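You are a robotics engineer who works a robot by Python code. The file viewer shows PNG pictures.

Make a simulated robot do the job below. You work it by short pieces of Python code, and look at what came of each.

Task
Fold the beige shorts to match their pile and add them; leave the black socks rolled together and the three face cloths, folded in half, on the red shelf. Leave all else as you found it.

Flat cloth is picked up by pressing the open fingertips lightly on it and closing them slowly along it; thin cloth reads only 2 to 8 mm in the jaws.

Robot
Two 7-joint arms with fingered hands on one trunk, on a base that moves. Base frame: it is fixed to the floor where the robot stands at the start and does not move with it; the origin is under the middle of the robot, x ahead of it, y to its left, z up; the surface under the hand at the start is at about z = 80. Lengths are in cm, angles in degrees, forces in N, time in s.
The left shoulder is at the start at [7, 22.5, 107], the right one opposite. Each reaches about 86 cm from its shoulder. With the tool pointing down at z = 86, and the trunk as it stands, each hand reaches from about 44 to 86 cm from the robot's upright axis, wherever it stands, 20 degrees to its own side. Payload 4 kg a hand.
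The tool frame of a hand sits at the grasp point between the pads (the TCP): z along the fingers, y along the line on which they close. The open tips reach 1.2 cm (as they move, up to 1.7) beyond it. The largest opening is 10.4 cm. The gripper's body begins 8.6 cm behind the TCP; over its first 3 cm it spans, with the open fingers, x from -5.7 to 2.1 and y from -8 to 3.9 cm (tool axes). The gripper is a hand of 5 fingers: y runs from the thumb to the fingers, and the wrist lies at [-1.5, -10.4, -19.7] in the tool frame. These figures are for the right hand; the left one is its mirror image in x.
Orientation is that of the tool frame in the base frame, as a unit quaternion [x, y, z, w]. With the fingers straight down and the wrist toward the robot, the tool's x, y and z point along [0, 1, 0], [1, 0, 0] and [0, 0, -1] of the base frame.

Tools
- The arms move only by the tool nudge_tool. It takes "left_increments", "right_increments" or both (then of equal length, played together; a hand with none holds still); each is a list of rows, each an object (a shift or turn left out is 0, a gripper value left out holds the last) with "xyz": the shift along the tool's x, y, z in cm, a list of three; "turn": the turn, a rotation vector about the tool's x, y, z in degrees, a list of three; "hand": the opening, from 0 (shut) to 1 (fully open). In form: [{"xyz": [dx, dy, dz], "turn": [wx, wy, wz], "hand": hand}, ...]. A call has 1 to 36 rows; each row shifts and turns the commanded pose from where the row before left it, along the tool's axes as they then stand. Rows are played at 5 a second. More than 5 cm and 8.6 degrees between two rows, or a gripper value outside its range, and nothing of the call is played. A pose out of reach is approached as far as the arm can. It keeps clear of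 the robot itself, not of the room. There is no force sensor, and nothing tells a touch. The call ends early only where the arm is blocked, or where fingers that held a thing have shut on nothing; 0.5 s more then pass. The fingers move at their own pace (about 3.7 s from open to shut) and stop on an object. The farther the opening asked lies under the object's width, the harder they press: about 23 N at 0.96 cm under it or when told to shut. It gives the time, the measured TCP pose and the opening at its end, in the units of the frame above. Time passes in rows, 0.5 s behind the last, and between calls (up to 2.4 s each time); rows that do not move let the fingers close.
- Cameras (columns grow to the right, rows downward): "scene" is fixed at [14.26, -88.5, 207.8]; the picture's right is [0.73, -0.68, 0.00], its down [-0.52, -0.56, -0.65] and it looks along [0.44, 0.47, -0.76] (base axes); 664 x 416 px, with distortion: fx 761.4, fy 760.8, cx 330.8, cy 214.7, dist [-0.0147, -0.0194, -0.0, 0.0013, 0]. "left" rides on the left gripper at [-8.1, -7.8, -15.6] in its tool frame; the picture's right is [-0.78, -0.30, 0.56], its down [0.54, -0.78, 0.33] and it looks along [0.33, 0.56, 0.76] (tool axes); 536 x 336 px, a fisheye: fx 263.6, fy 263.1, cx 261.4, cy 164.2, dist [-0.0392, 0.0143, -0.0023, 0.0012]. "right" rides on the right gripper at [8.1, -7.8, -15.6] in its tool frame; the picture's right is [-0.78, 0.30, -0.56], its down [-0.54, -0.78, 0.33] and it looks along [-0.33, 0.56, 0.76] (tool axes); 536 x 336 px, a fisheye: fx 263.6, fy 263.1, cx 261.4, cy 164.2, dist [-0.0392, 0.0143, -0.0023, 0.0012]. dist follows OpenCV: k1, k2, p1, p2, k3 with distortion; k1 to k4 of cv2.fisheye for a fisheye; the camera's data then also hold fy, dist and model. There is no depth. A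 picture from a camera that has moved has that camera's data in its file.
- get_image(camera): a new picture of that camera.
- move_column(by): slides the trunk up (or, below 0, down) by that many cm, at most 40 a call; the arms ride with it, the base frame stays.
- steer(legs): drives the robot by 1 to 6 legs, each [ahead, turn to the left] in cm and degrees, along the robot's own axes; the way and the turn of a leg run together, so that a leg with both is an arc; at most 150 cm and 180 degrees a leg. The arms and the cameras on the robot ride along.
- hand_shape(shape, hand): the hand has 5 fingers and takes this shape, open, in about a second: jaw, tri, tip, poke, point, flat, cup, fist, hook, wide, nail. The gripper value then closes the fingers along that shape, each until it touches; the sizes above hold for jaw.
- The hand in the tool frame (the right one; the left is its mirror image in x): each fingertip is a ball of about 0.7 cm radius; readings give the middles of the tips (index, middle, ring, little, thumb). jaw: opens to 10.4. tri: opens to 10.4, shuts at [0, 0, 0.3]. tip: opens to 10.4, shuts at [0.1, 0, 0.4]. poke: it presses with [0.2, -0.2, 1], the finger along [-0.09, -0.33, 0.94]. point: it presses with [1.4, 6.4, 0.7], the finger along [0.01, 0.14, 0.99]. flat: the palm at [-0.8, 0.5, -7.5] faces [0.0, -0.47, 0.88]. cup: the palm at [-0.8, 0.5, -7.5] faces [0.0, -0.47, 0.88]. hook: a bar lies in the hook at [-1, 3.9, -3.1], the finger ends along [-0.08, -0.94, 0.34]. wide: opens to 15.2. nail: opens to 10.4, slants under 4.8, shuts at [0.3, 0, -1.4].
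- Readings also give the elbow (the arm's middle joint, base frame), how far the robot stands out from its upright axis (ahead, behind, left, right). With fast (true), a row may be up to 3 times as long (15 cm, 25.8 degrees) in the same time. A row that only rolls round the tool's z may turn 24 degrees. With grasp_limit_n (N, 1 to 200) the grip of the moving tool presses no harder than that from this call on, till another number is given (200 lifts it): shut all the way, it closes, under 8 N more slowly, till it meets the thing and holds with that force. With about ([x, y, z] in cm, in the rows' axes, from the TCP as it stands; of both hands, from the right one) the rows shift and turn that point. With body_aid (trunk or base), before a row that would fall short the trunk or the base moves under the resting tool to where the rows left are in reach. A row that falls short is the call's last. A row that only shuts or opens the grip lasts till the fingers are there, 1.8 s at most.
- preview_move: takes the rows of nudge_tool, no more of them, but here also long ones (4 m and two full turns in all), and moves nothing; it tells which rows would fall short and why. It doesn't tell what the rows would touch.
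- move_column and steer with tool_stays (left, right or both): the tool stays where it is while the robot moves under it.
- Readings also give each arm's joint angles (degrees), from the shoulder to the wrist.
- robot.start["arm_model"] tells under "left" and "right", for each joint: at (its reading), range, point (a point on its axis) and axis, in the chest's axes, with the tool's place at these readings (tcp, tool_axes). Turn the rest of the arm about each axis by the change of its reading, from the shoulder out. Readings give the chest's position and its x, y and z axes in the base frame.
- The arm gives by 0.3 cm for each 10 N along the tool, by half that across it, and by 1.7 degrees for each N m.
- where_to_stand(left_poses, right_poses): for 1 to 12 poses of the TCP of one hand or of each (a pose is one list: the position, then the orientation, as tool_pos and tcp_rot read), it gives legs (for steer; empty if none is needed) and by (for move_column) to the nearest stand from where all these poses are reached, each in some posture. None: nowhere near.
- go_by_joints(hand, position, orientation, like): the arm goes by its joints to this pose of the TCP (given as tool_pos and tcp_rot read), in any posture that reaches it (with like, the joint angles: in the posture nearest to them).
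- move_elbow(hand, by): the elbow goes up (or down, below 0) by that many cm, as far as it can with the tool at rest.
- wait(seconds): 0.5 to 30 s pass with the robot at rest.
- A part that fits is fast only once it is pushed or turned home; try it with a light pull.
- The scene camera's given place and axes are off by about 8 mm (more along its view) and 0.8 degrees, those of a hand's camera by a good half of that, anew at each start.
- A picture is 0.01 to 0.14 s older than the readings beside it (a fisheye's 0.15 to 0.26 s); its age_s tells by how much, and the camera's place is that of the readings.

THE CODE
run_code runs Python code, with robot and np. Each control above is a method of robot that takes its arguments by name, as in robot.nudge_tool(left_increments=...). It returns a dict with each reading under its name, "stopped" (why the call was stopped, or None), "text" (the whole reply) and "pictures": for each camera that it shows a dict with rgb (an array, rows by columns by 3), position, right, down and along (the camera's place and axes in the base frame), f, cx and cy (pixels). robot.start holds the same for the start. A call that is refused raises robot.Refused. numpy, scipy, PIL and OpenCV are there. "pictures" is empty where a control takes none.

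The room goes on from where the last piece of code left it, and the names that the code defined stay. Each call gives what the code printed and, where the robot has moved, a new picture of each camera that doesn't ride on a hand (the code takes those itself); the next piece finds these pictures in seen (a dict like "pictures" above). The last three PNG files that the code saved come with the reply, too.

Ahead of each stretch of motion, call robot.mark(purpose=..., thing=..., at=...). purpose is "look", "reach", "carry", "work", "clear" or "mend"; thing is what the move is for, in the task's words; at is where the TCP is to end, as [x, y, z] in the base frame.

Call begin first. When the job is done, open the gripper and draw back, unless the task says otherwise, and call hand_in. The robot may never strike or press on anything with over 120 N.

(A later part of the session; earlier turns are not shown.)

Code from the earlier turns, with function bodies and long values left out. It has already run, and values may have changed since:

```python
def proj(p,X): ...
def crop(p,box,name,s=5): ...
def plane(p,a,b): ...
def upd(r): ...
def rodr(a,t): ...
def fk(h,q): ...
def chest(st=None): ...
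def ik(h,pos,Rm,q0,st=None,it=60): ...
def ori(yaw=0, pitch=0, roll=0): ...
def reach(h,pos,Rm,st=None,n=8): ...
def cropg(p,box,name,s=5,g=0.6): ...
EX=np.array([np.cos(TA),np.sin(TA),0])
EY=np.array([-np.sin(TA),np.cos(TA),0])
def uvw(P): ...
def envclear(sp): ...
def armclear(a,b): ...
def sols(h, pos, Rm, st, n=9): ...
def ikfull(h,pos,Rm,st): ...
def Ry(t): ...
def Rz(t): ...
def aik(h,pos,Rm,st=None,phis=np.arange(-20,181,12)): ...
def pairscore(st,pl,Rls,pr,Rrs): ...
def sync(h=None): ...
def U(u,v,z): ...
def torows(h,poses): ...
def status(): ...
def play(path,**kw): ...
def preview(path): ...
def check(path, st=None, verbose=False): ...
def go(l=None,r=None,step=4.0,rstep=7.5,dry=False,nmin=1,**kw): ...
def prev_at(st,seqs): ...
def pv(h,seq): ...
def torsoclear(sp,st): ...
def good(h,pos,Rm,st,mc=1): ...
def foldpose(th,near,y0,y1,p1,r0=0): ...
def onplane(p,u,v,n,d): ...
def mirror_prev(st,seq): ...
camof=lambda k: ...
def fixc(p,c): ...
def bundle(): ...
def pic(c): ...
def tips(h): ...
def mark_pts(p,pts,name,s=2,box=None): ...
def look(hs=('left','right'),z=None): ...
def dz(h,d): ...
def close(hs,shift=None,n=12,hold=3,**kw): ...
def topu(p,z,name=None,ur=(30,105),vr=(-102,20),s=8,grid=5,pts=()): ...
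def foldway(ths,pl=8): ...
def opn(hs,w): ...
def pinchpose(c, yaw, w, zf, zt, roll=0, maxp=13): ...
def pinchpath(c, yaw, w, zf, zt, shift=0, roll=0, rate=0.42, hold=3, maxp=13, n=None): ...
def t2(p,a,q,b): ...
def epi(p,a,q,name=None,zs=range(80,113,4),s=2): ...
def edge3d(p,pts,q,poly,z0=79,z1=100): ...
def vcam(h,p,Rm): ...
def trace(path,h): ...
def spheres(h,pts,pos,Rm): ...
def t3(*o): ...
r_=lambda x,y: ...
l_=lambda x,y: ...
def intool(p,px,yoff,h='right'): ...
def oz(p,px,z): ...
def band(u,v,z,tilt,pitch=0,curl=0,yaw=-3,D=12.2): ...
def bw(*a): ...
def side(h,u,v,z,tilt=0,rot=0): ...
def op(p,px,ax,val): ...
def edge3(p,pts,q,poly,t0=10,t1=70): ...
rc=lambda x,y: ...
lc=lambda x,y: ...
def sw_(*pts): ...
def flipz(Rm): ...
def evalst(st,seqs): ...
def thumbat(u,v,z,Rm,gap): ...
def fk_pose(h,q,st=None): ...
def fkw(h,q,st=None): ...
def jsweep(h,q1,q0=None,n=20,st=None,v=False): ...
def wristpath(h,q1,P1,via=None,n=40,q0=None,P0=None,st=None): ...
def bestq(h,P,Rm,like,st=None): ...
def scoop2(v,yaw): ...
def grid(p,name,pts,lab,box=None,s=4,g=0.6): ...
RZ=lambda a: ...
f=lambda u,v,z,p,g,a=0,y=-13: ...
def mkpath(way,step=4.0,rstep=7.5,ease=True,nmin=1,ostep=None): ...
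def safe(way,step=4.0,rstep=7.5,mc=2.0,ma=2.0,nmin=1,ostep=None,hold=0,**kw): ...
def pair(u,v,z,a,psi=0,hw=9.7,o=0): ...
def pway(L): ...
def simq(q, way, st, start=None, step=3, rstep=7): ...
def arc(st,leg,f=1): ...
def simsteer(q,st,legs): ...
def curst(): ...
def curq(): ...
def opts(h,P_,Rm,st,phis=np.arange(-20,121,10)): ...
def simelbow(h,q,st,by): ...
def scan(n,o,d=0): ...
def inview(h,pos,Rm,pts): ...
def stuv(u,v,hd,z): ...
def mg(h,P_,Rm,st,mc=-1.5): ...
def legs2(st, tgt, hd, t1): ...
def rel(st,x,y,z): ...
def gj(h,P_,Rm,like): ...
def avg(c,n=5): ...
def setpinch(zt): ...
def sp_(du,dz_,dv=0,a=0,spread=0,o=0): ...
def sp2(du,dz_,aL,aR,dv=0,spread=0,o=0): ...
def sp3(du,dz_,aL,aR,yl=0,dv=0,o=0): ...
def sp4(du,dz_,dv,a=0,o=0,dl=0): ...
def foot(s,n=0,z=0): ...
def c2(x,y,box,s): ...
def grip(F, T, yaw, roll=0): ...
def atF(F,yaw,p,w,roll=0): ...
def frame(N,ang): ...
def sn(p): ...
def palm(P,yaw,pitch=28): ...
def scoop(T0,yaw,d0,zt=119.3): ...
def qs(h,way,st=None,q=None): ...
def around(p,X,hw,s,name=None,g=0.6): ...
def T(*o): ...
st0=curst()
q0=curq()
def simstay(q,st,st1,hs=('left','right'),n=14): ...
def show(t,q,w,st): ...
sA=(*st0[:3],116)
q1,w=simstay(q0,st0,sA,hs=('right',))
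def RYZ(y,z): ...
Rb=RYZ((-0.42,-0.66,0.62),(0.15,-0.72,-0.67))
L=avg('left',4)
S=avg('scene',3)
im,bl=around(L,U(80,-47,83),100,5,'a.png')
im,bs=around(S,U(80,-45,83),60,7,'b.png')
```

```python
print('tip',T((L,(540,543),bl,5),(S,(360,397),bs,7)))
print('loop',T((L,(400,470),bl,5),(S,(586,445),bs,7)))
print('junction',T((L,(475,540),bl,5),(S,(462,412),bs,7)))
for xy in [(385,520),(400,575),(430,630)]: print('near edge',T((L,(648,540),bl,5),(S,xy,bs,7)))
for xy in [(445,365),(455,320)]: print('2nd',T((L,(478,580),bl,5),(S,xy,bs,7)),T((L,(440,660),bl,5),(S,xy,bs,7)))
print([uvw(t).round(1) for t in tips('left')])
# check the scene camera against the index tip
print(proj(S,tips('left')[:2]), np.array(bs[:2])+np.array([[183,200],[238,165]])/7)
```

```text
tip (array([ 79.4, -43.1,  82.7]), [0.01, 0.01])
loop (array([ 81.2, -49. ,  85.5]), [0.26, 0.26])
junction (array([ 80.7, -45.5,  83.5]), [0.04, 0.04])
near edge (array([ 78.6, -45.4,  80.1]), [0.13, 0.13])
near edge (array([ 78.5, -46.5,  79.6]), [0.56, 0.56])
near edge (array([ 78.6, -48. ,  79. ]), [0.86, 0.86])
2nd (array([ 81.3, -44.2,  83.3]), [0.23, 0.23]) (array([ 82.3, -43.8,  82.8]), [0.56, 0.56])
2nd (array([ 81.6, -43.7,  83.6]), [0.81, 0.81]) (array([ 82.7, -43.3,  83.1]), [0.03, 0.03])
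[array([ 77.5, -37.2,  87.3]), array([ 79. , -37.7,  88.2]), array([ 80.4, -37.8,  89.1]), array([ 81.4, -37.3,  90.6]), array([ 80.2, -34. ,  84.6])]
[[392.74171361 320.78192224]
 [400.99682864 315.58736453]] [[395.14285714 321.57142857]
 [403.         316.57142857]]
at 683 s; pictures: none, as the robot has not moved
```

```python
ok=safe({'left':[(U(79.2,-40.5,83.2),Rb,3.1),(U(79.3,-44.8,82.7),Rb,3.0)]},step=1.6,rstep=7,mc=0,ostep=0.5)
L=avg('left',2); im,bl=around(L,U(80,-46,83),100,4,'c.png')
if ok: ok=safe({'left':[(U(79.5,-45.3,82.3),Rb,0)]},step=1.0,mc=0,ostep=0.5,hold=2)
L=avg('left',3); S=avg('scene',3)
im,bl=around(L,U(80,-46,83),100,5,'a.png'); im,bs=around(S,U(80,-45,83),60,7,'b.png')
```

```text
(8, {'left': (2.3, 'table', 6), 'right': (6.2, 'upper', 0), 'arms': (35.6, 7)}, {'left': [69.0, -6.0, 108.0], 'right': [49.0, -71.0, 121.0]})
left [ 76.74 -48.93  82.63] err [-0.06  0.03 -0.07] 0.3 w 3.12 elbow [69.3, -5.3, 107.8] q [78.0, 8.0, -122.0, 62.0, 37.0, 39.0, 20.0]
right [ 80.28 -73.38 129.17] err [ 0.01 -0.01 -0.06] 0.0 w 6.12 elbow [49.1, -70.6, 121.2] q [98.0, 40.0, -30.0, 62.0, 56.0, -100.0, -2.0]
base [25.87, -21.86, -12.0] chest [25.98, -22.11, 115.94] t 684.7
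(8, {'left': (1.9, 'table', 5), 'right': (6.2, 'upper', 0), 'arms': (35.5, 7)}, {'left': [69.0, -6.0, 107.0], 'right': [49.0, -71.0, 121.0]})
left [ 76.96 -49.45  82.24] err [-0.02  0.02 -0.06] 0.3 w 0.59 elbow [69.1, -6.0, 107.4] q [77.0, 6.0, -122.0, 60.0, 37.0, 40.0, 21.0]
right [ 80.28 -73.39 129.17] err [ 0.01 -0.02 -0.06] 0.0 w 6.12 elbow [49.1, -70.6, 121.2] q [98.0, 40.0, -30.0, 62.0, 56.0, -100.0, -2.0]
base [25.87, -21.86, -12.0] chest [25.98, -22.11, 115.94] t 687.3
at 687 s; pictures: scene, c.png, a.png, b.png
```

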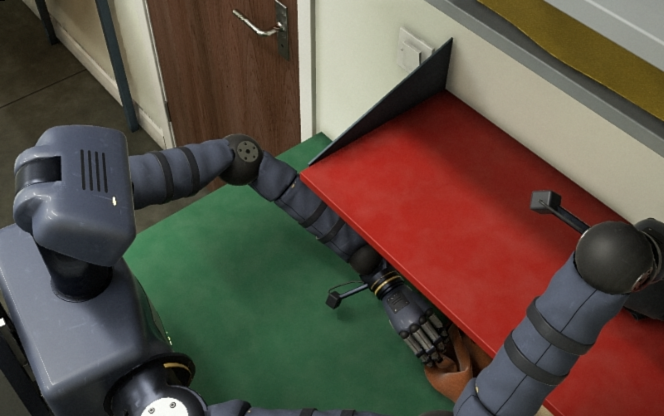

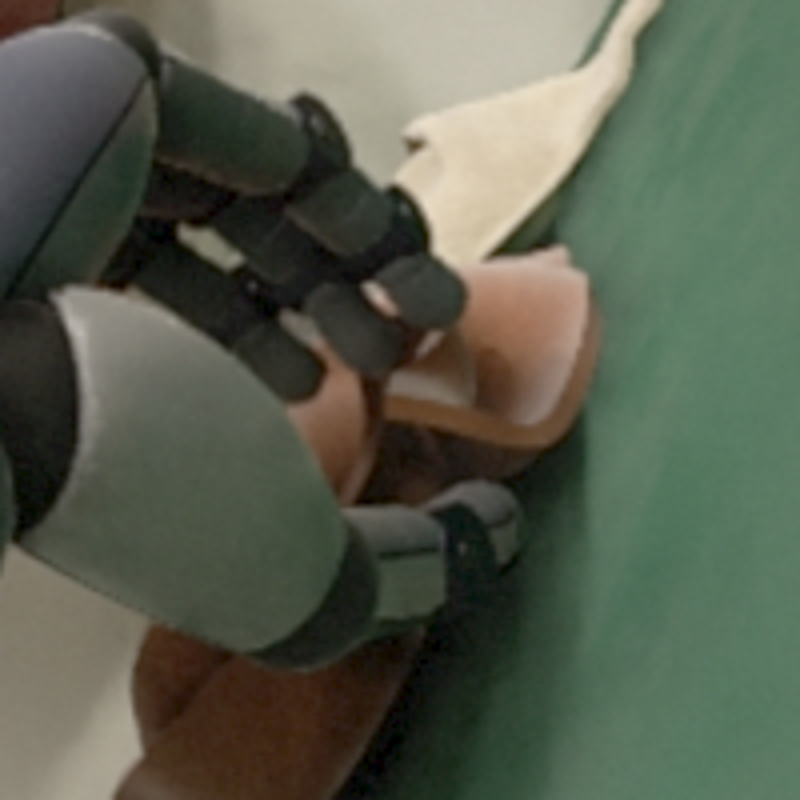

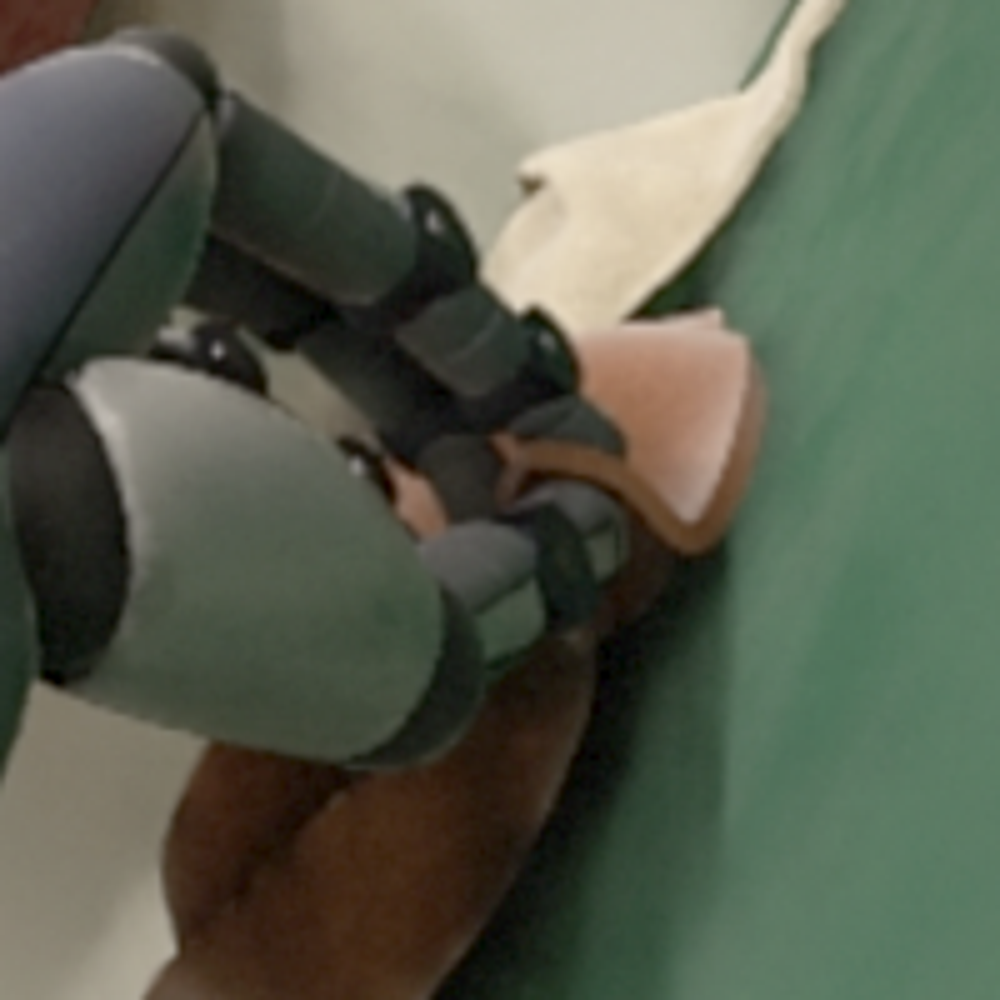

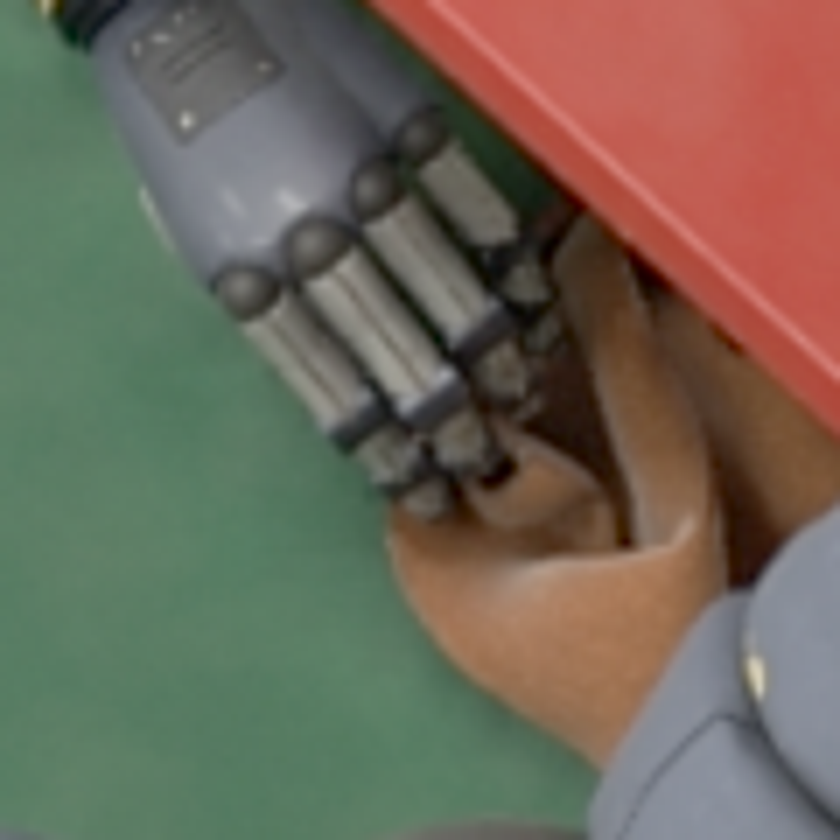

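```python
robot.mark(purpose='carry',thing='brown face cloth',at=U(54,-20,84).tolist())
ok=safe({'left':[(U(78,-41,85.5),Rb,0),(U(75.5,-32,89),ori(-85,46),0),(U(73,-24,88),ori(-70,46),0)]},step=2.5,rstep=6,mc=0)
L=avg('left',3); S=avg('scene',3)
cropg(L,(150,0,536,336),'a.png',3,0.6); im,bs=around(S,U(76,-38,83),100,5,'b.png')
```

```text
(12, {'left': (2.6, 'table', 0), 'right': (6.2, 'upper', 0), 'arms': (35.8, 0)}, {'left': [53.0, 21.0, 98.0], 'right': [49.0, -71.0, 121.0]})
left [ 71.58 -27.91  87.9 ] err [-0.04 -0.06 -0.1 ] 0.3 w 0.55 elbow [53.5, 21.1, 98.0] q [29.0, 53.0, -61.0, 119.0, 65.0, -3.0, -15.0]
right [ 80.3  -73.39 129.16] err [ 0.03 -0.02 -0.07] 0.0 w 6.12 elbow [49.1, -70.6, 121.2] q [98.0, 40.0, -30.0, 62.0, 56.0, -100.0, -2.0]
base [25.87, -21.86, -12.0] chest [26.0, -22.12, 115.91] t 690.2
at 690 s; pictures: scene, a.png, b.png
```

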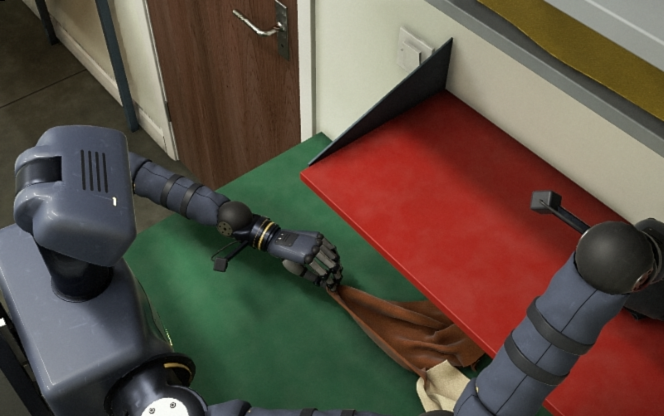

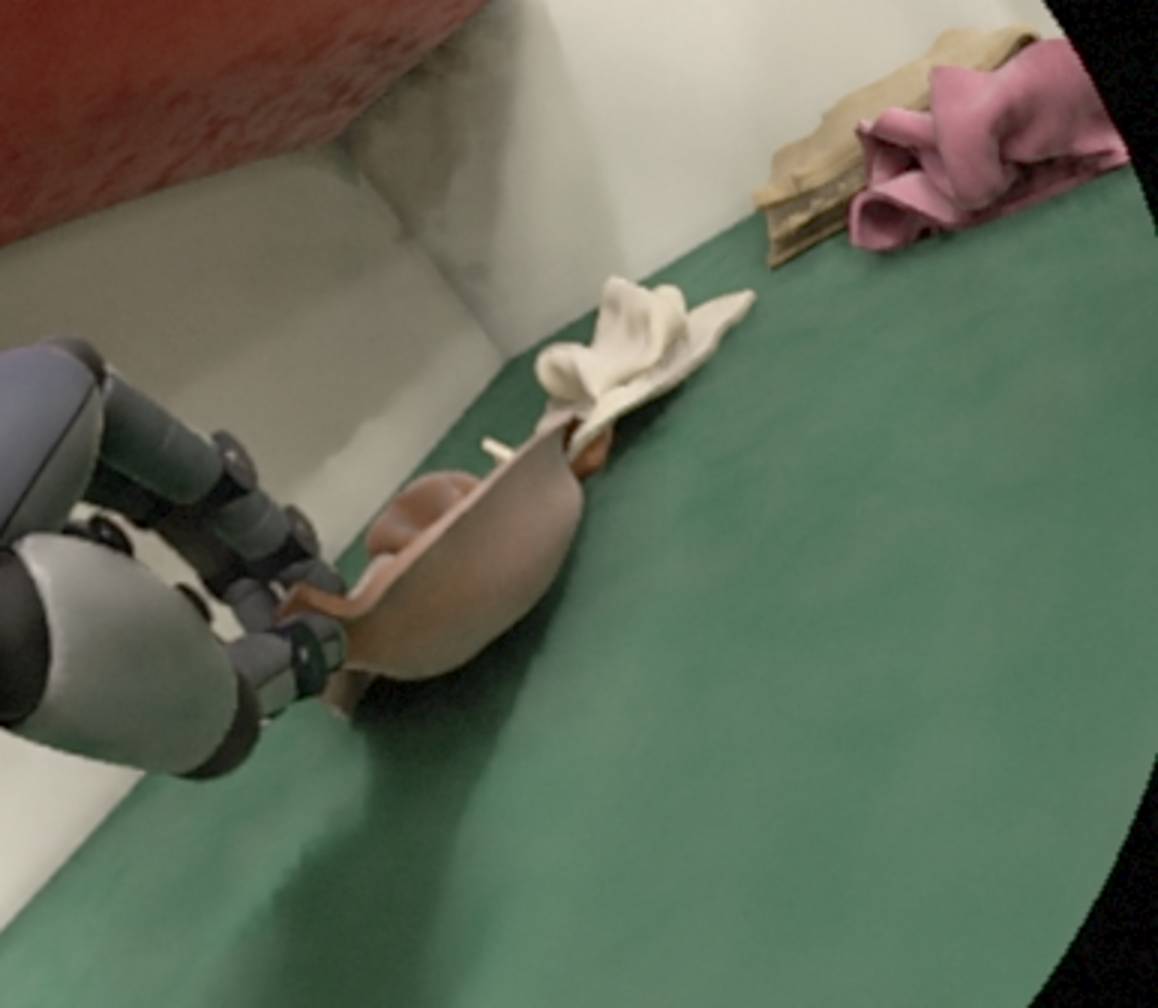

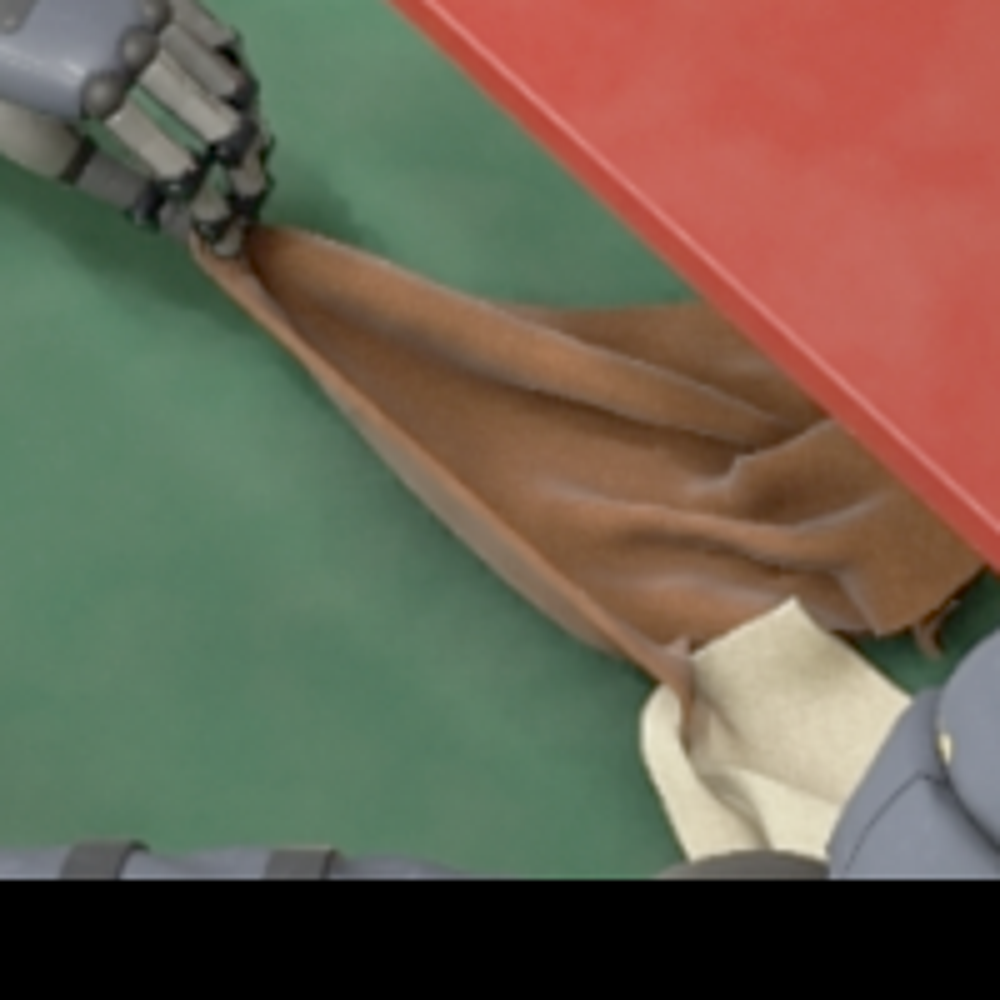

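```python
L=avg('left',8); S=avg('scene',8)
cropg(L,(300,85,410,185),'a.png',10,0.8); cropg(S,(400,345,480,416),'b.png',13,0.8)
topu(S,81,'c.png',ur=(60,95),vr=(-62,-18),s=22)
```

```text
at 690 s; pictures: a.png, b.png, c.png
```

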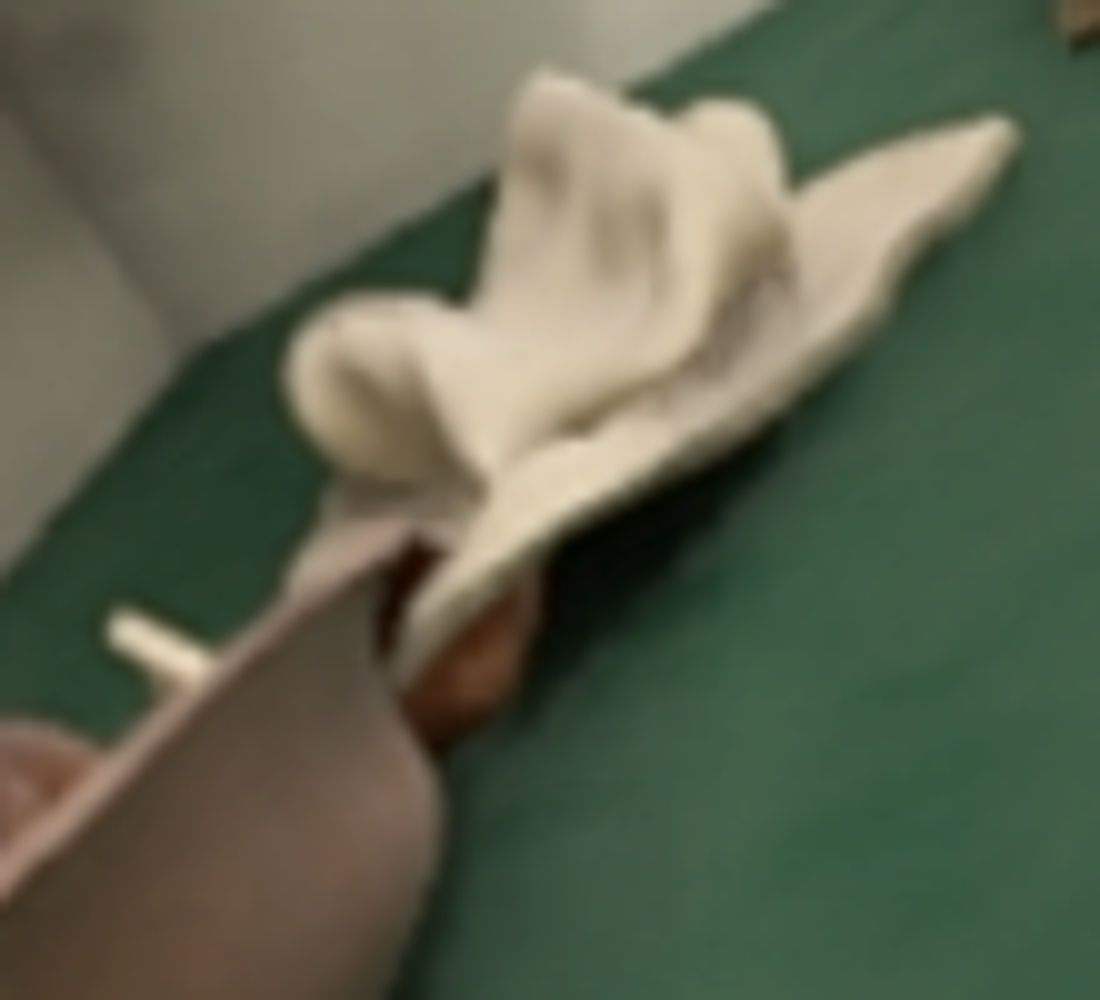

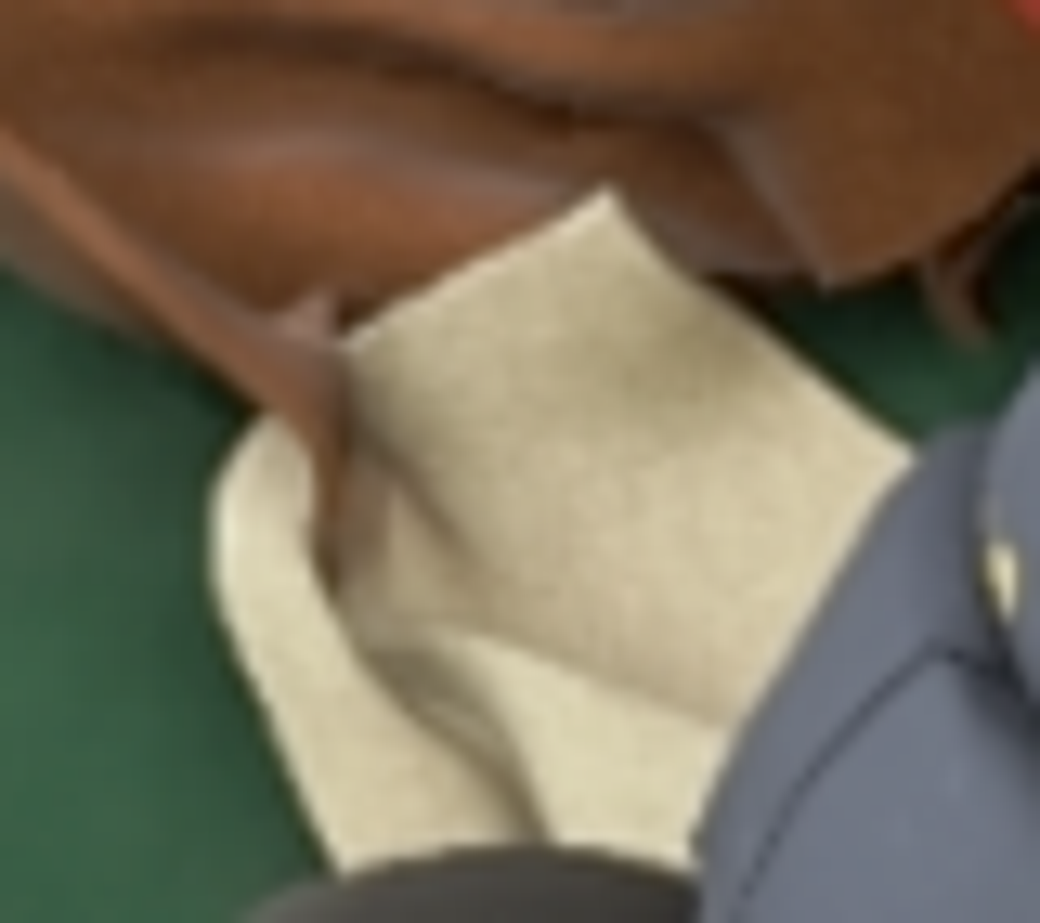

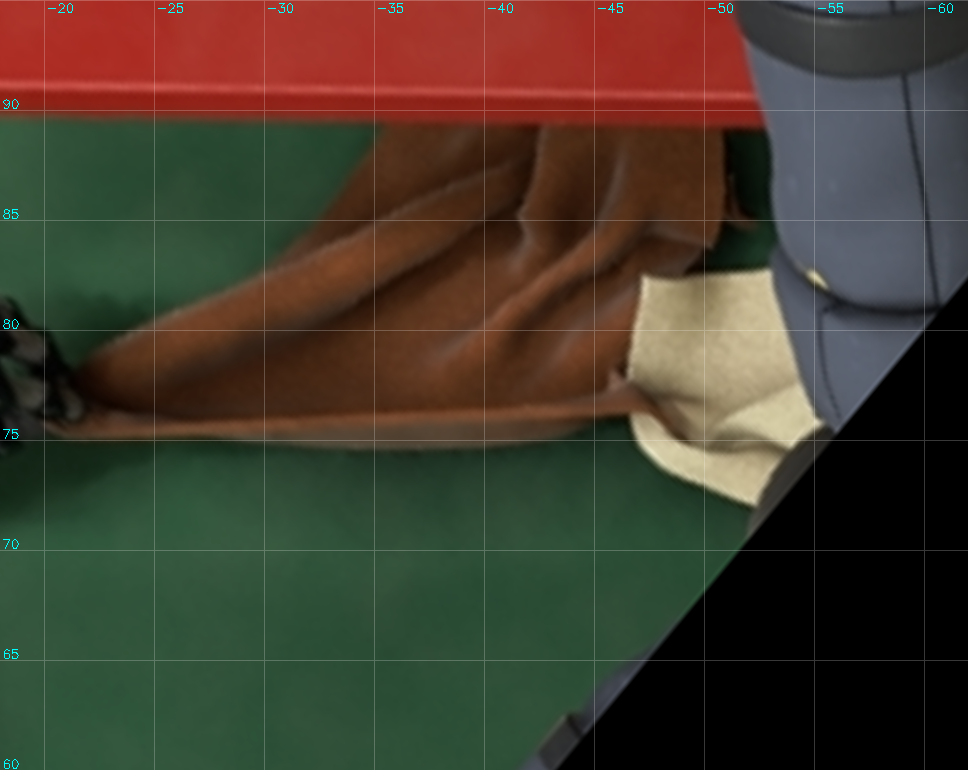

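```python
sB,w=simsteer(curq(),curst(),[[-20,0]]); print(sB,w)
r=upd(robot.steer(legs=[[-20,0]])); sync(); print(r['stopped']); status()
L=avg('left',3); S=avg('scene',3); Rr=avg('right',3)
cropg(L,(150,0,536,336),'a.png',3,0.7); cropg(Rr,(0,0,536,336),'b.png',2,0.7); im,bs=around(S,U(70,-35,83),100,5,'c.png')
```

```text
(np.float64(6.307047985323887), np.float64(-17.701766183644814), -12.0, 115.91) {'left': (7.2, 'table', np.float64(0.0)), 'right': (3.4, 'sideshelf', np.float64(1.0)), 'base': (np.float64(4.8), 'leg')}
None
left [ 51.77 -23.72  87.89] err [0. 0. 0.] 0.0 w 0.55 elbow [33.1, 25.2, 97.4] q [27.0, 53.0, -58.0, 119.0, 64.0, -4.0, -14.0]
right [ 60.49 -69.22 129.13] err [0. 0. 0.] 0.0 w 6.12 elbow [29.2, -66.4, 121.2] q [98.0, 40.0, -30.0, 62.0, 56.0, -100.0, -2.0]
base [6.21, -18.03, -11.7] chest [6.17, -17.96, 115.92] t 692.5
at 693 s; pictures: scene, a.png, b.png, c.png
```

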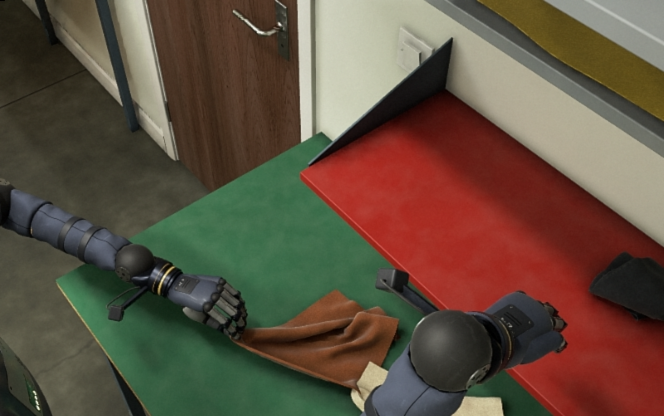

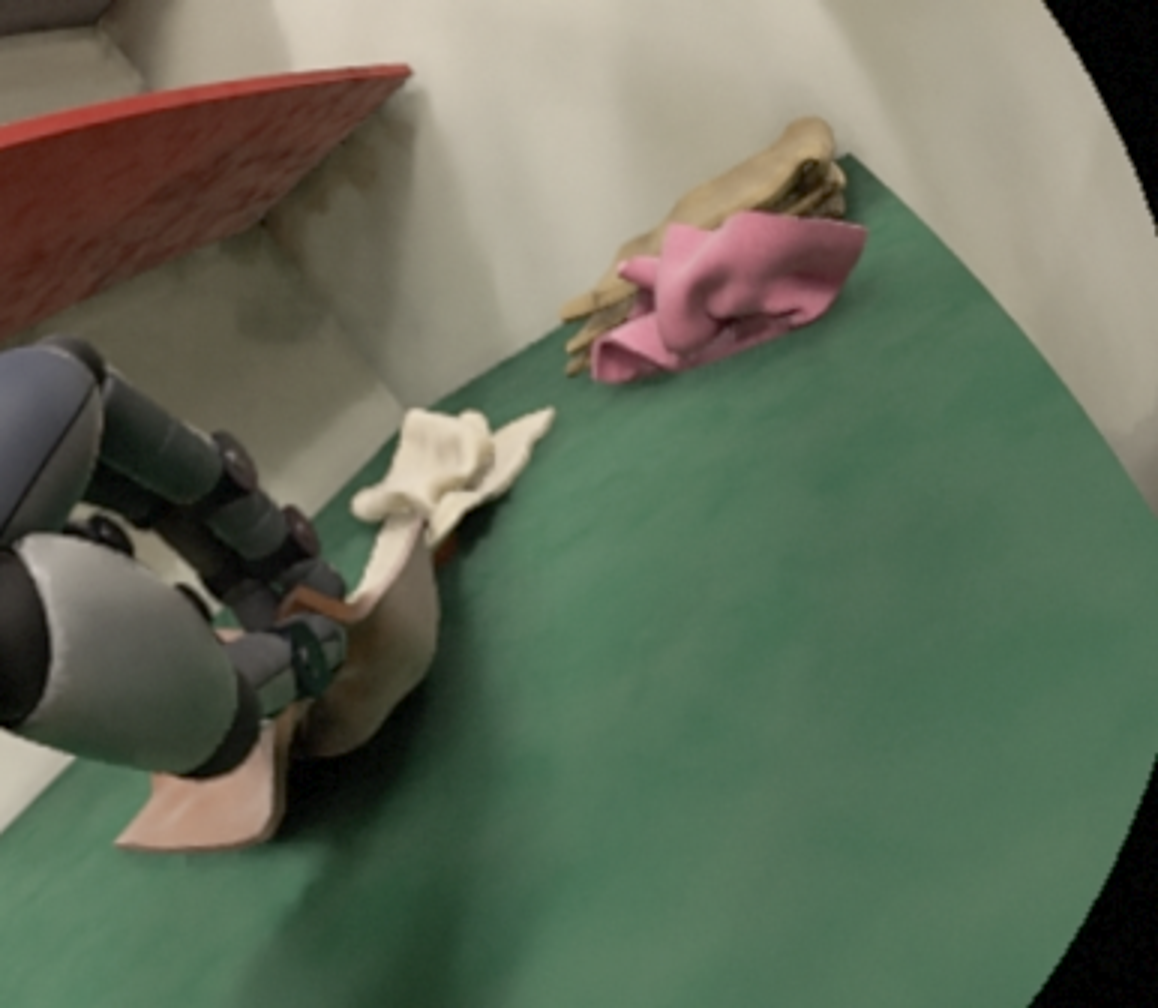

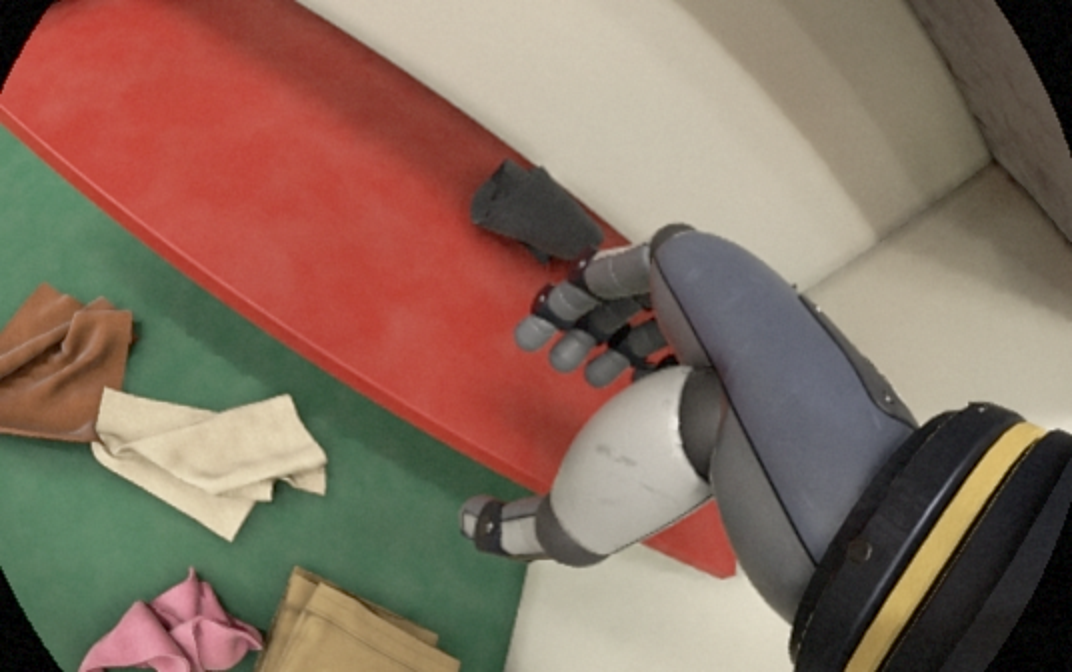

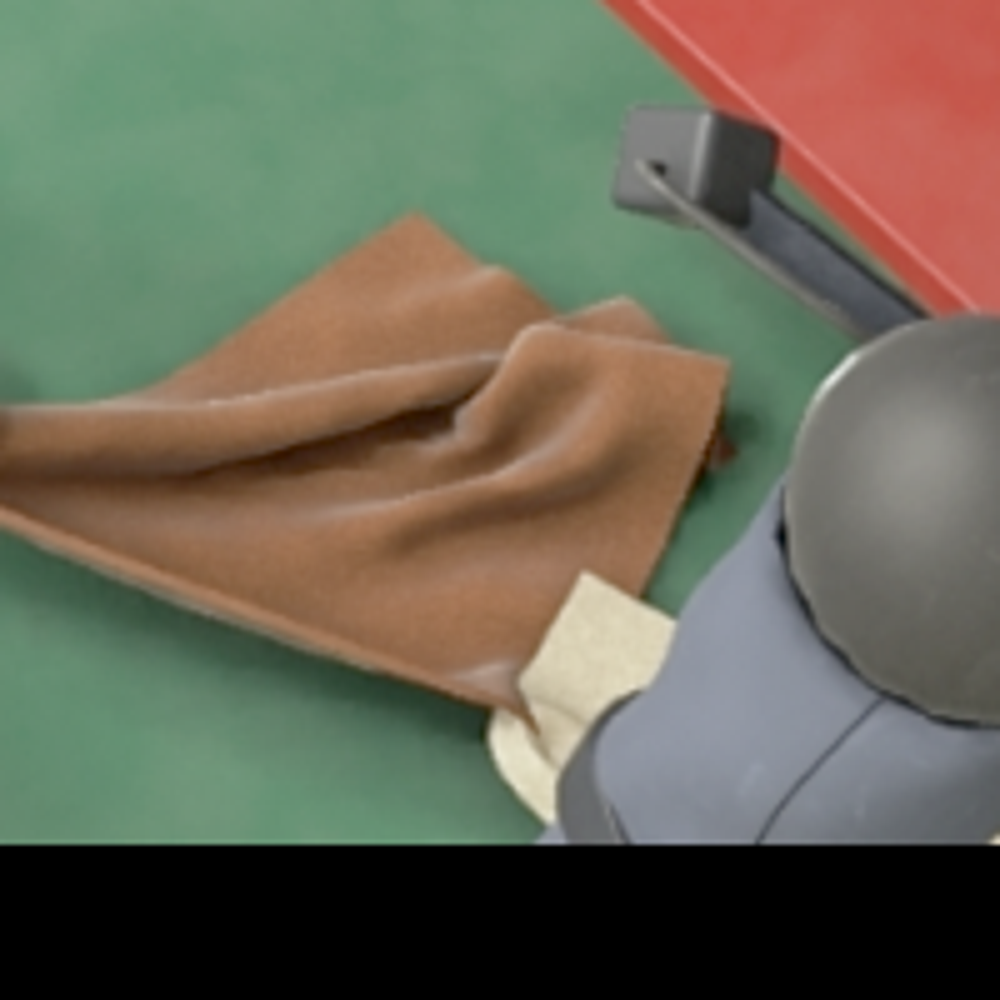

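```python
Rtop=avg('right',8)
topu(Rtop,81,'a.png',ur=(45,95),vr=(-85,-20),s=16); cropg(Rtop,(0,130,180,290),'b.png',6,0.8)
```

```text
at 693 s; pictures: a.png, b.png
```

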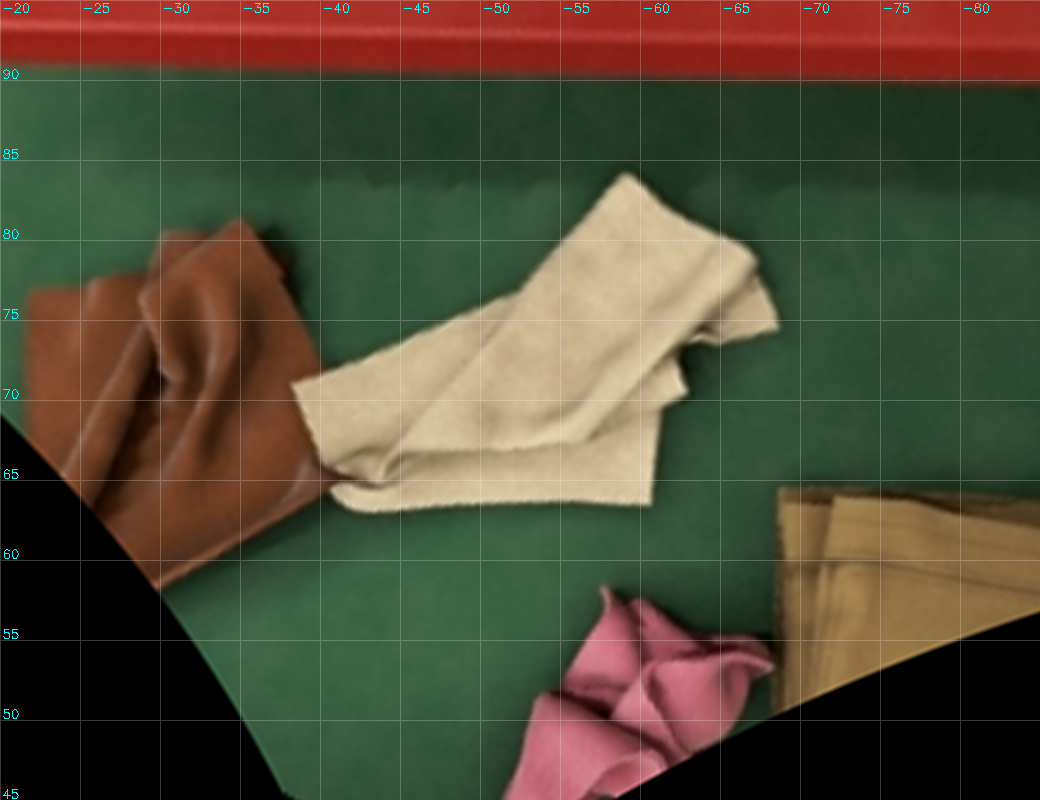

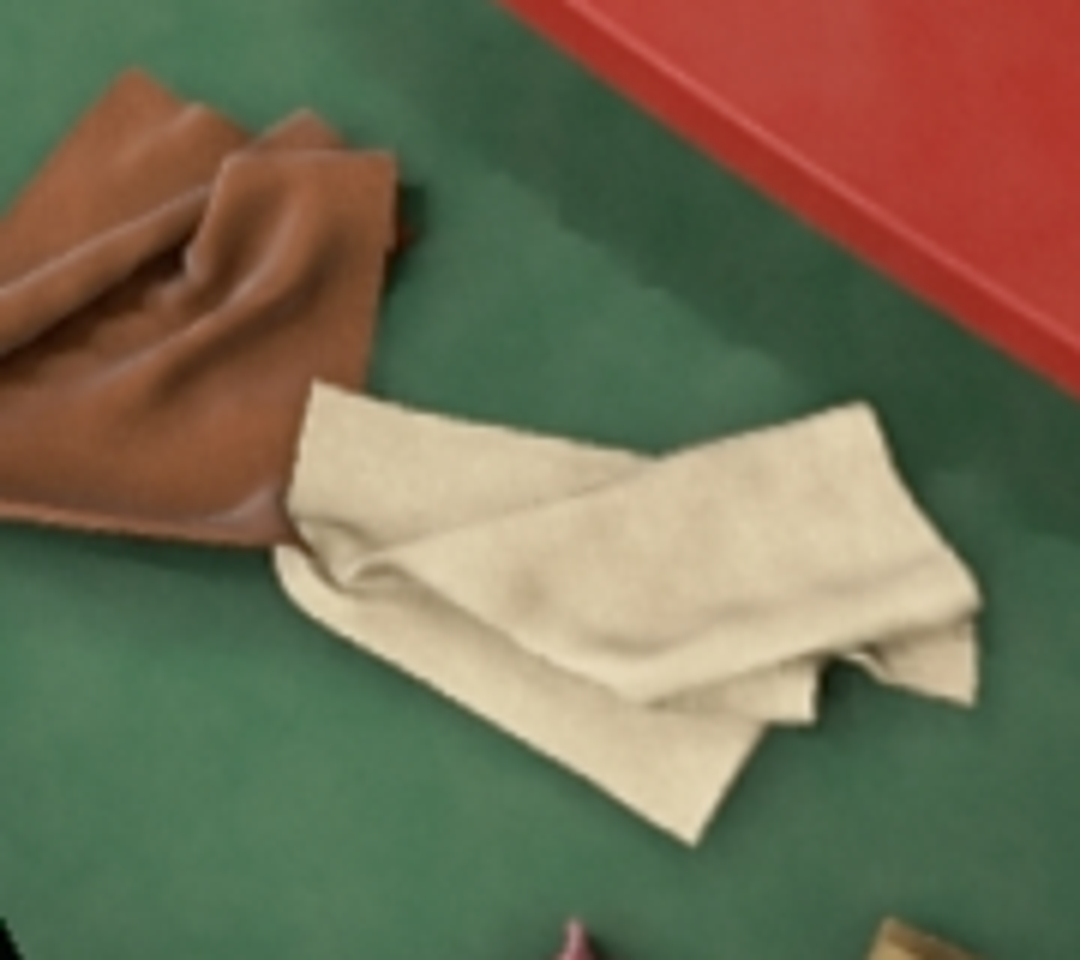

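```python
Rp=ori(25,8)
way={'right':[(U(62,-60,120),ori(5,15),4),(U(61,-53,101),ori(18,15),2.5),(U(65.8,-49.5,87),Rp,2.0)]}
robot.mark(purpose='mend',thing='cream face cloth caught on the brown one',at=U(66,-49.5,81.3).tolist())
ok=safe(way,step=4,rstep=7,mc=1,ostep=0.5)
L=avg('left',3); S=avg('scene',3); Rr=avg('right',4)
im,br=around(Rr,U(65,-43,82),90,6,'a.png',0.8); im,bl=around(L,U(65,-43,82),60,8,'b.png',0.8); print(br,bl)
```

```text
(15, {'left': (7.2, 'table', 0), 'right': (3.6, 'sideshelf', 0), 'arms': (24.7, 14)}, {'left': [33.0, 25.0, 97.0], 'right': [22.0, -64.0, 97.0]})
left [ 51.68 -23.72  87.93] err [-0.09  0.    0.04] 0.1 w 0.55 elbow [33.1, 25.1, 97.4] q [27.0, 53.0, -58.0, 119.0, 64.0, -4.0, -14.0]
right [ 63.08 -52.86  86.97] err [ 0.01  0.07 -0.03] 0.2 w 2.15 elbow [22.3, -64.2, 96.4] q [40.0, 38.0, -29.0, 89.0, 60.0, -64.0, -14.0]
base [6.21, -18.03, -11.7] chest [6.06, -17.95, 115.92] t 696.0
(85, 84, 265, 264) (236, 114, 356, 234)
at 696 s; pictures: scene, a.png, b.png
```

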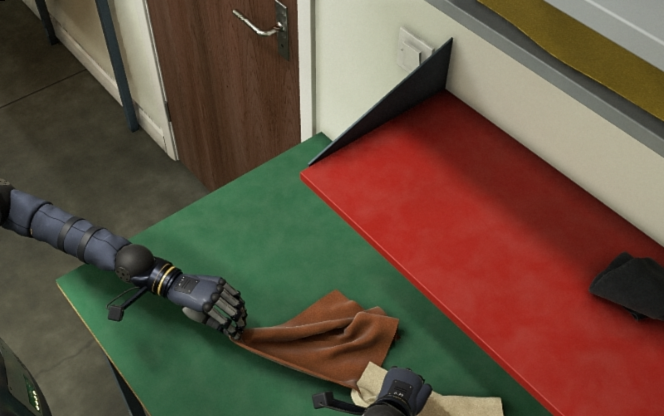

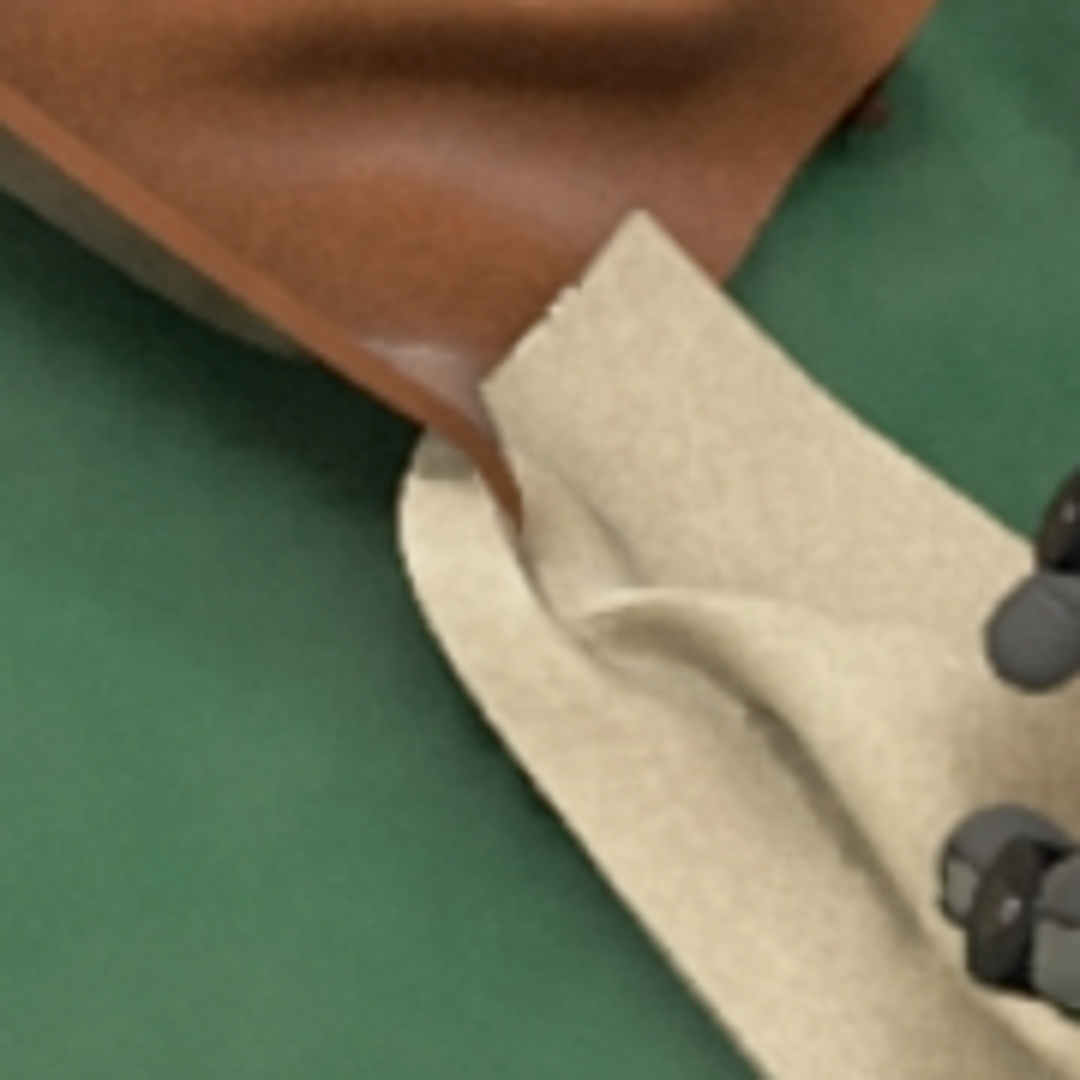

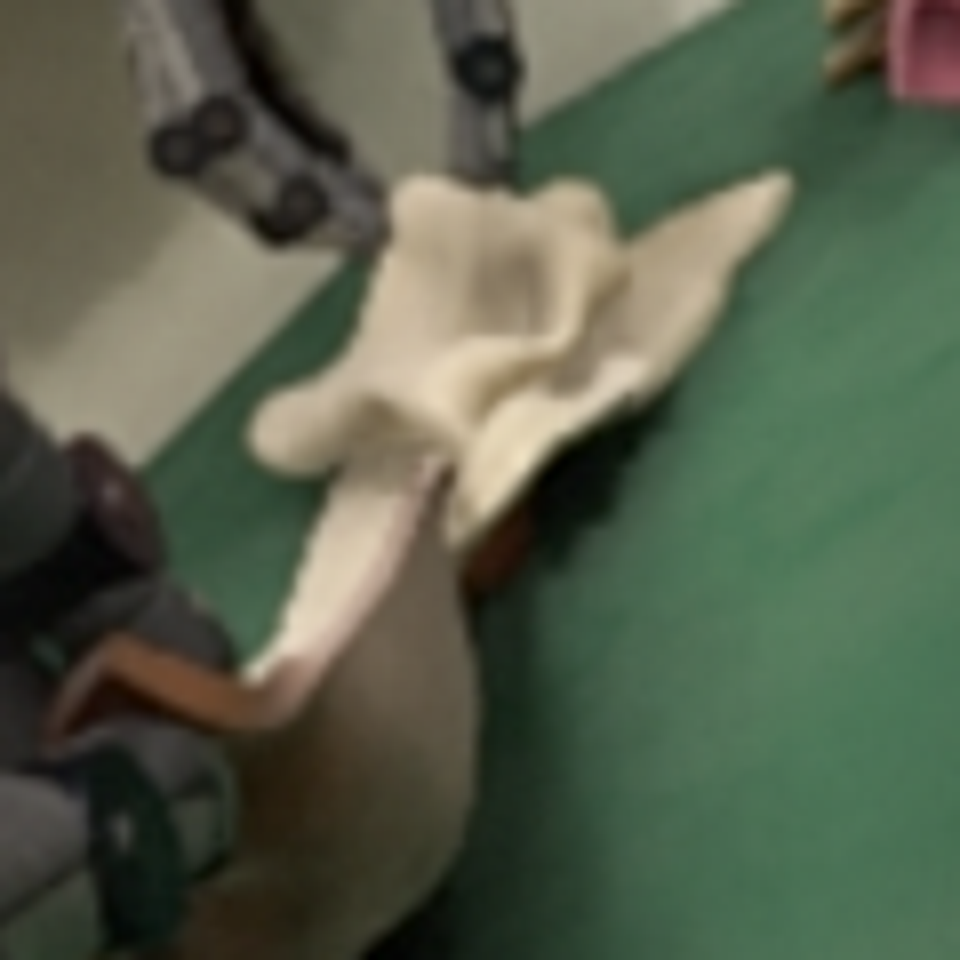

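```python
ok=safe({'right':[(U(66.2,-49.5,81.45),Rp,None)]},step=1.3,mc=0)
print([uvw(t).round(2) for t in tips('right')])
if ok:
    robot.mark(purpose='mend',thing='brown face cloth',at=U(49,-14,87).tolist())
    ok=safe({'left':[(U(50.9,-17.4,87.5),ori(-65,46),0)]},step=0.7,mc=0)
L=avg('left',3); Rr=avg('right',4)
im,br=around(Rr,U(65,-43,82),90,6,'a.png',0.8); cropg(L,(150,50,450,336),'b.png',3,0.7)
```

```text
(6, {'left': (7.2, 'table', 0), 'right': (4.5, 'table', 5), 'arms': (23.5, 5)}, {'left': [33.0, 25.0, 97.0], 'right': [22.0, -63.0, 95.0]})
left [ 51.68 -23.69  87.93] err [-0.09  0.03  0.04] 0.1 w 0.55 elbow [33.1, 25.1, 97.4] q [27.0, 53.0, -59.0, 119.0, 64.0, -4.0, -14.0]
right [ 63.5  -52.94  81.62] err [0.03 0.01 0.17] 0.4 w 2.15 elbow [21.7, -63.0, 94.8] q [36.0, 36.0, -30.0, 84.0, 59.0, -58.0, -19.0]
base [6.21, -18.03, -11.7] chest [6.05, -17.92, 115.92] t 697.7
[array([ 67.42, -48.19,  81.51]), array([ 68.24, -49.69,  81.57]), array([ 69.01, -51.01,  81.9 ]), array([ 69.75, -52.34,  83.11]), array([ 64.75, -50.24,  81.15])]
(7, {'left': (6.8, 'table', 5), 'right': (4.5, 'table', 0), 'arms': (23.8, 0)}, {'left': [27.0, 27.0, 96.0], 'right': [22.0, -63.0, 95.0]})
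left [ 49.96 -20.13  87.49] err [ 0.06 -0.05 -0.01] 0.3 w 0.55 elbow [27.5, 27.2, 96.1] q [9.0, 54.0, -43.0, 124.0, 57.0, -5.0, -13.0]
right [ 63.49 -52.86  81.53] err [0.02 0.09 0.08] 0.3 w 2.15 elbow [21.7, -63.0, 94.8] q [36.0, 36.0, -30.0, 84.0, 59.0, -58.0, -19.0]
base [6.21, -18.03, -11.7] chest [6.09, -17.94, 115.92] t 699.6
at 700 s; pictures: scene, a.png, b.png
```

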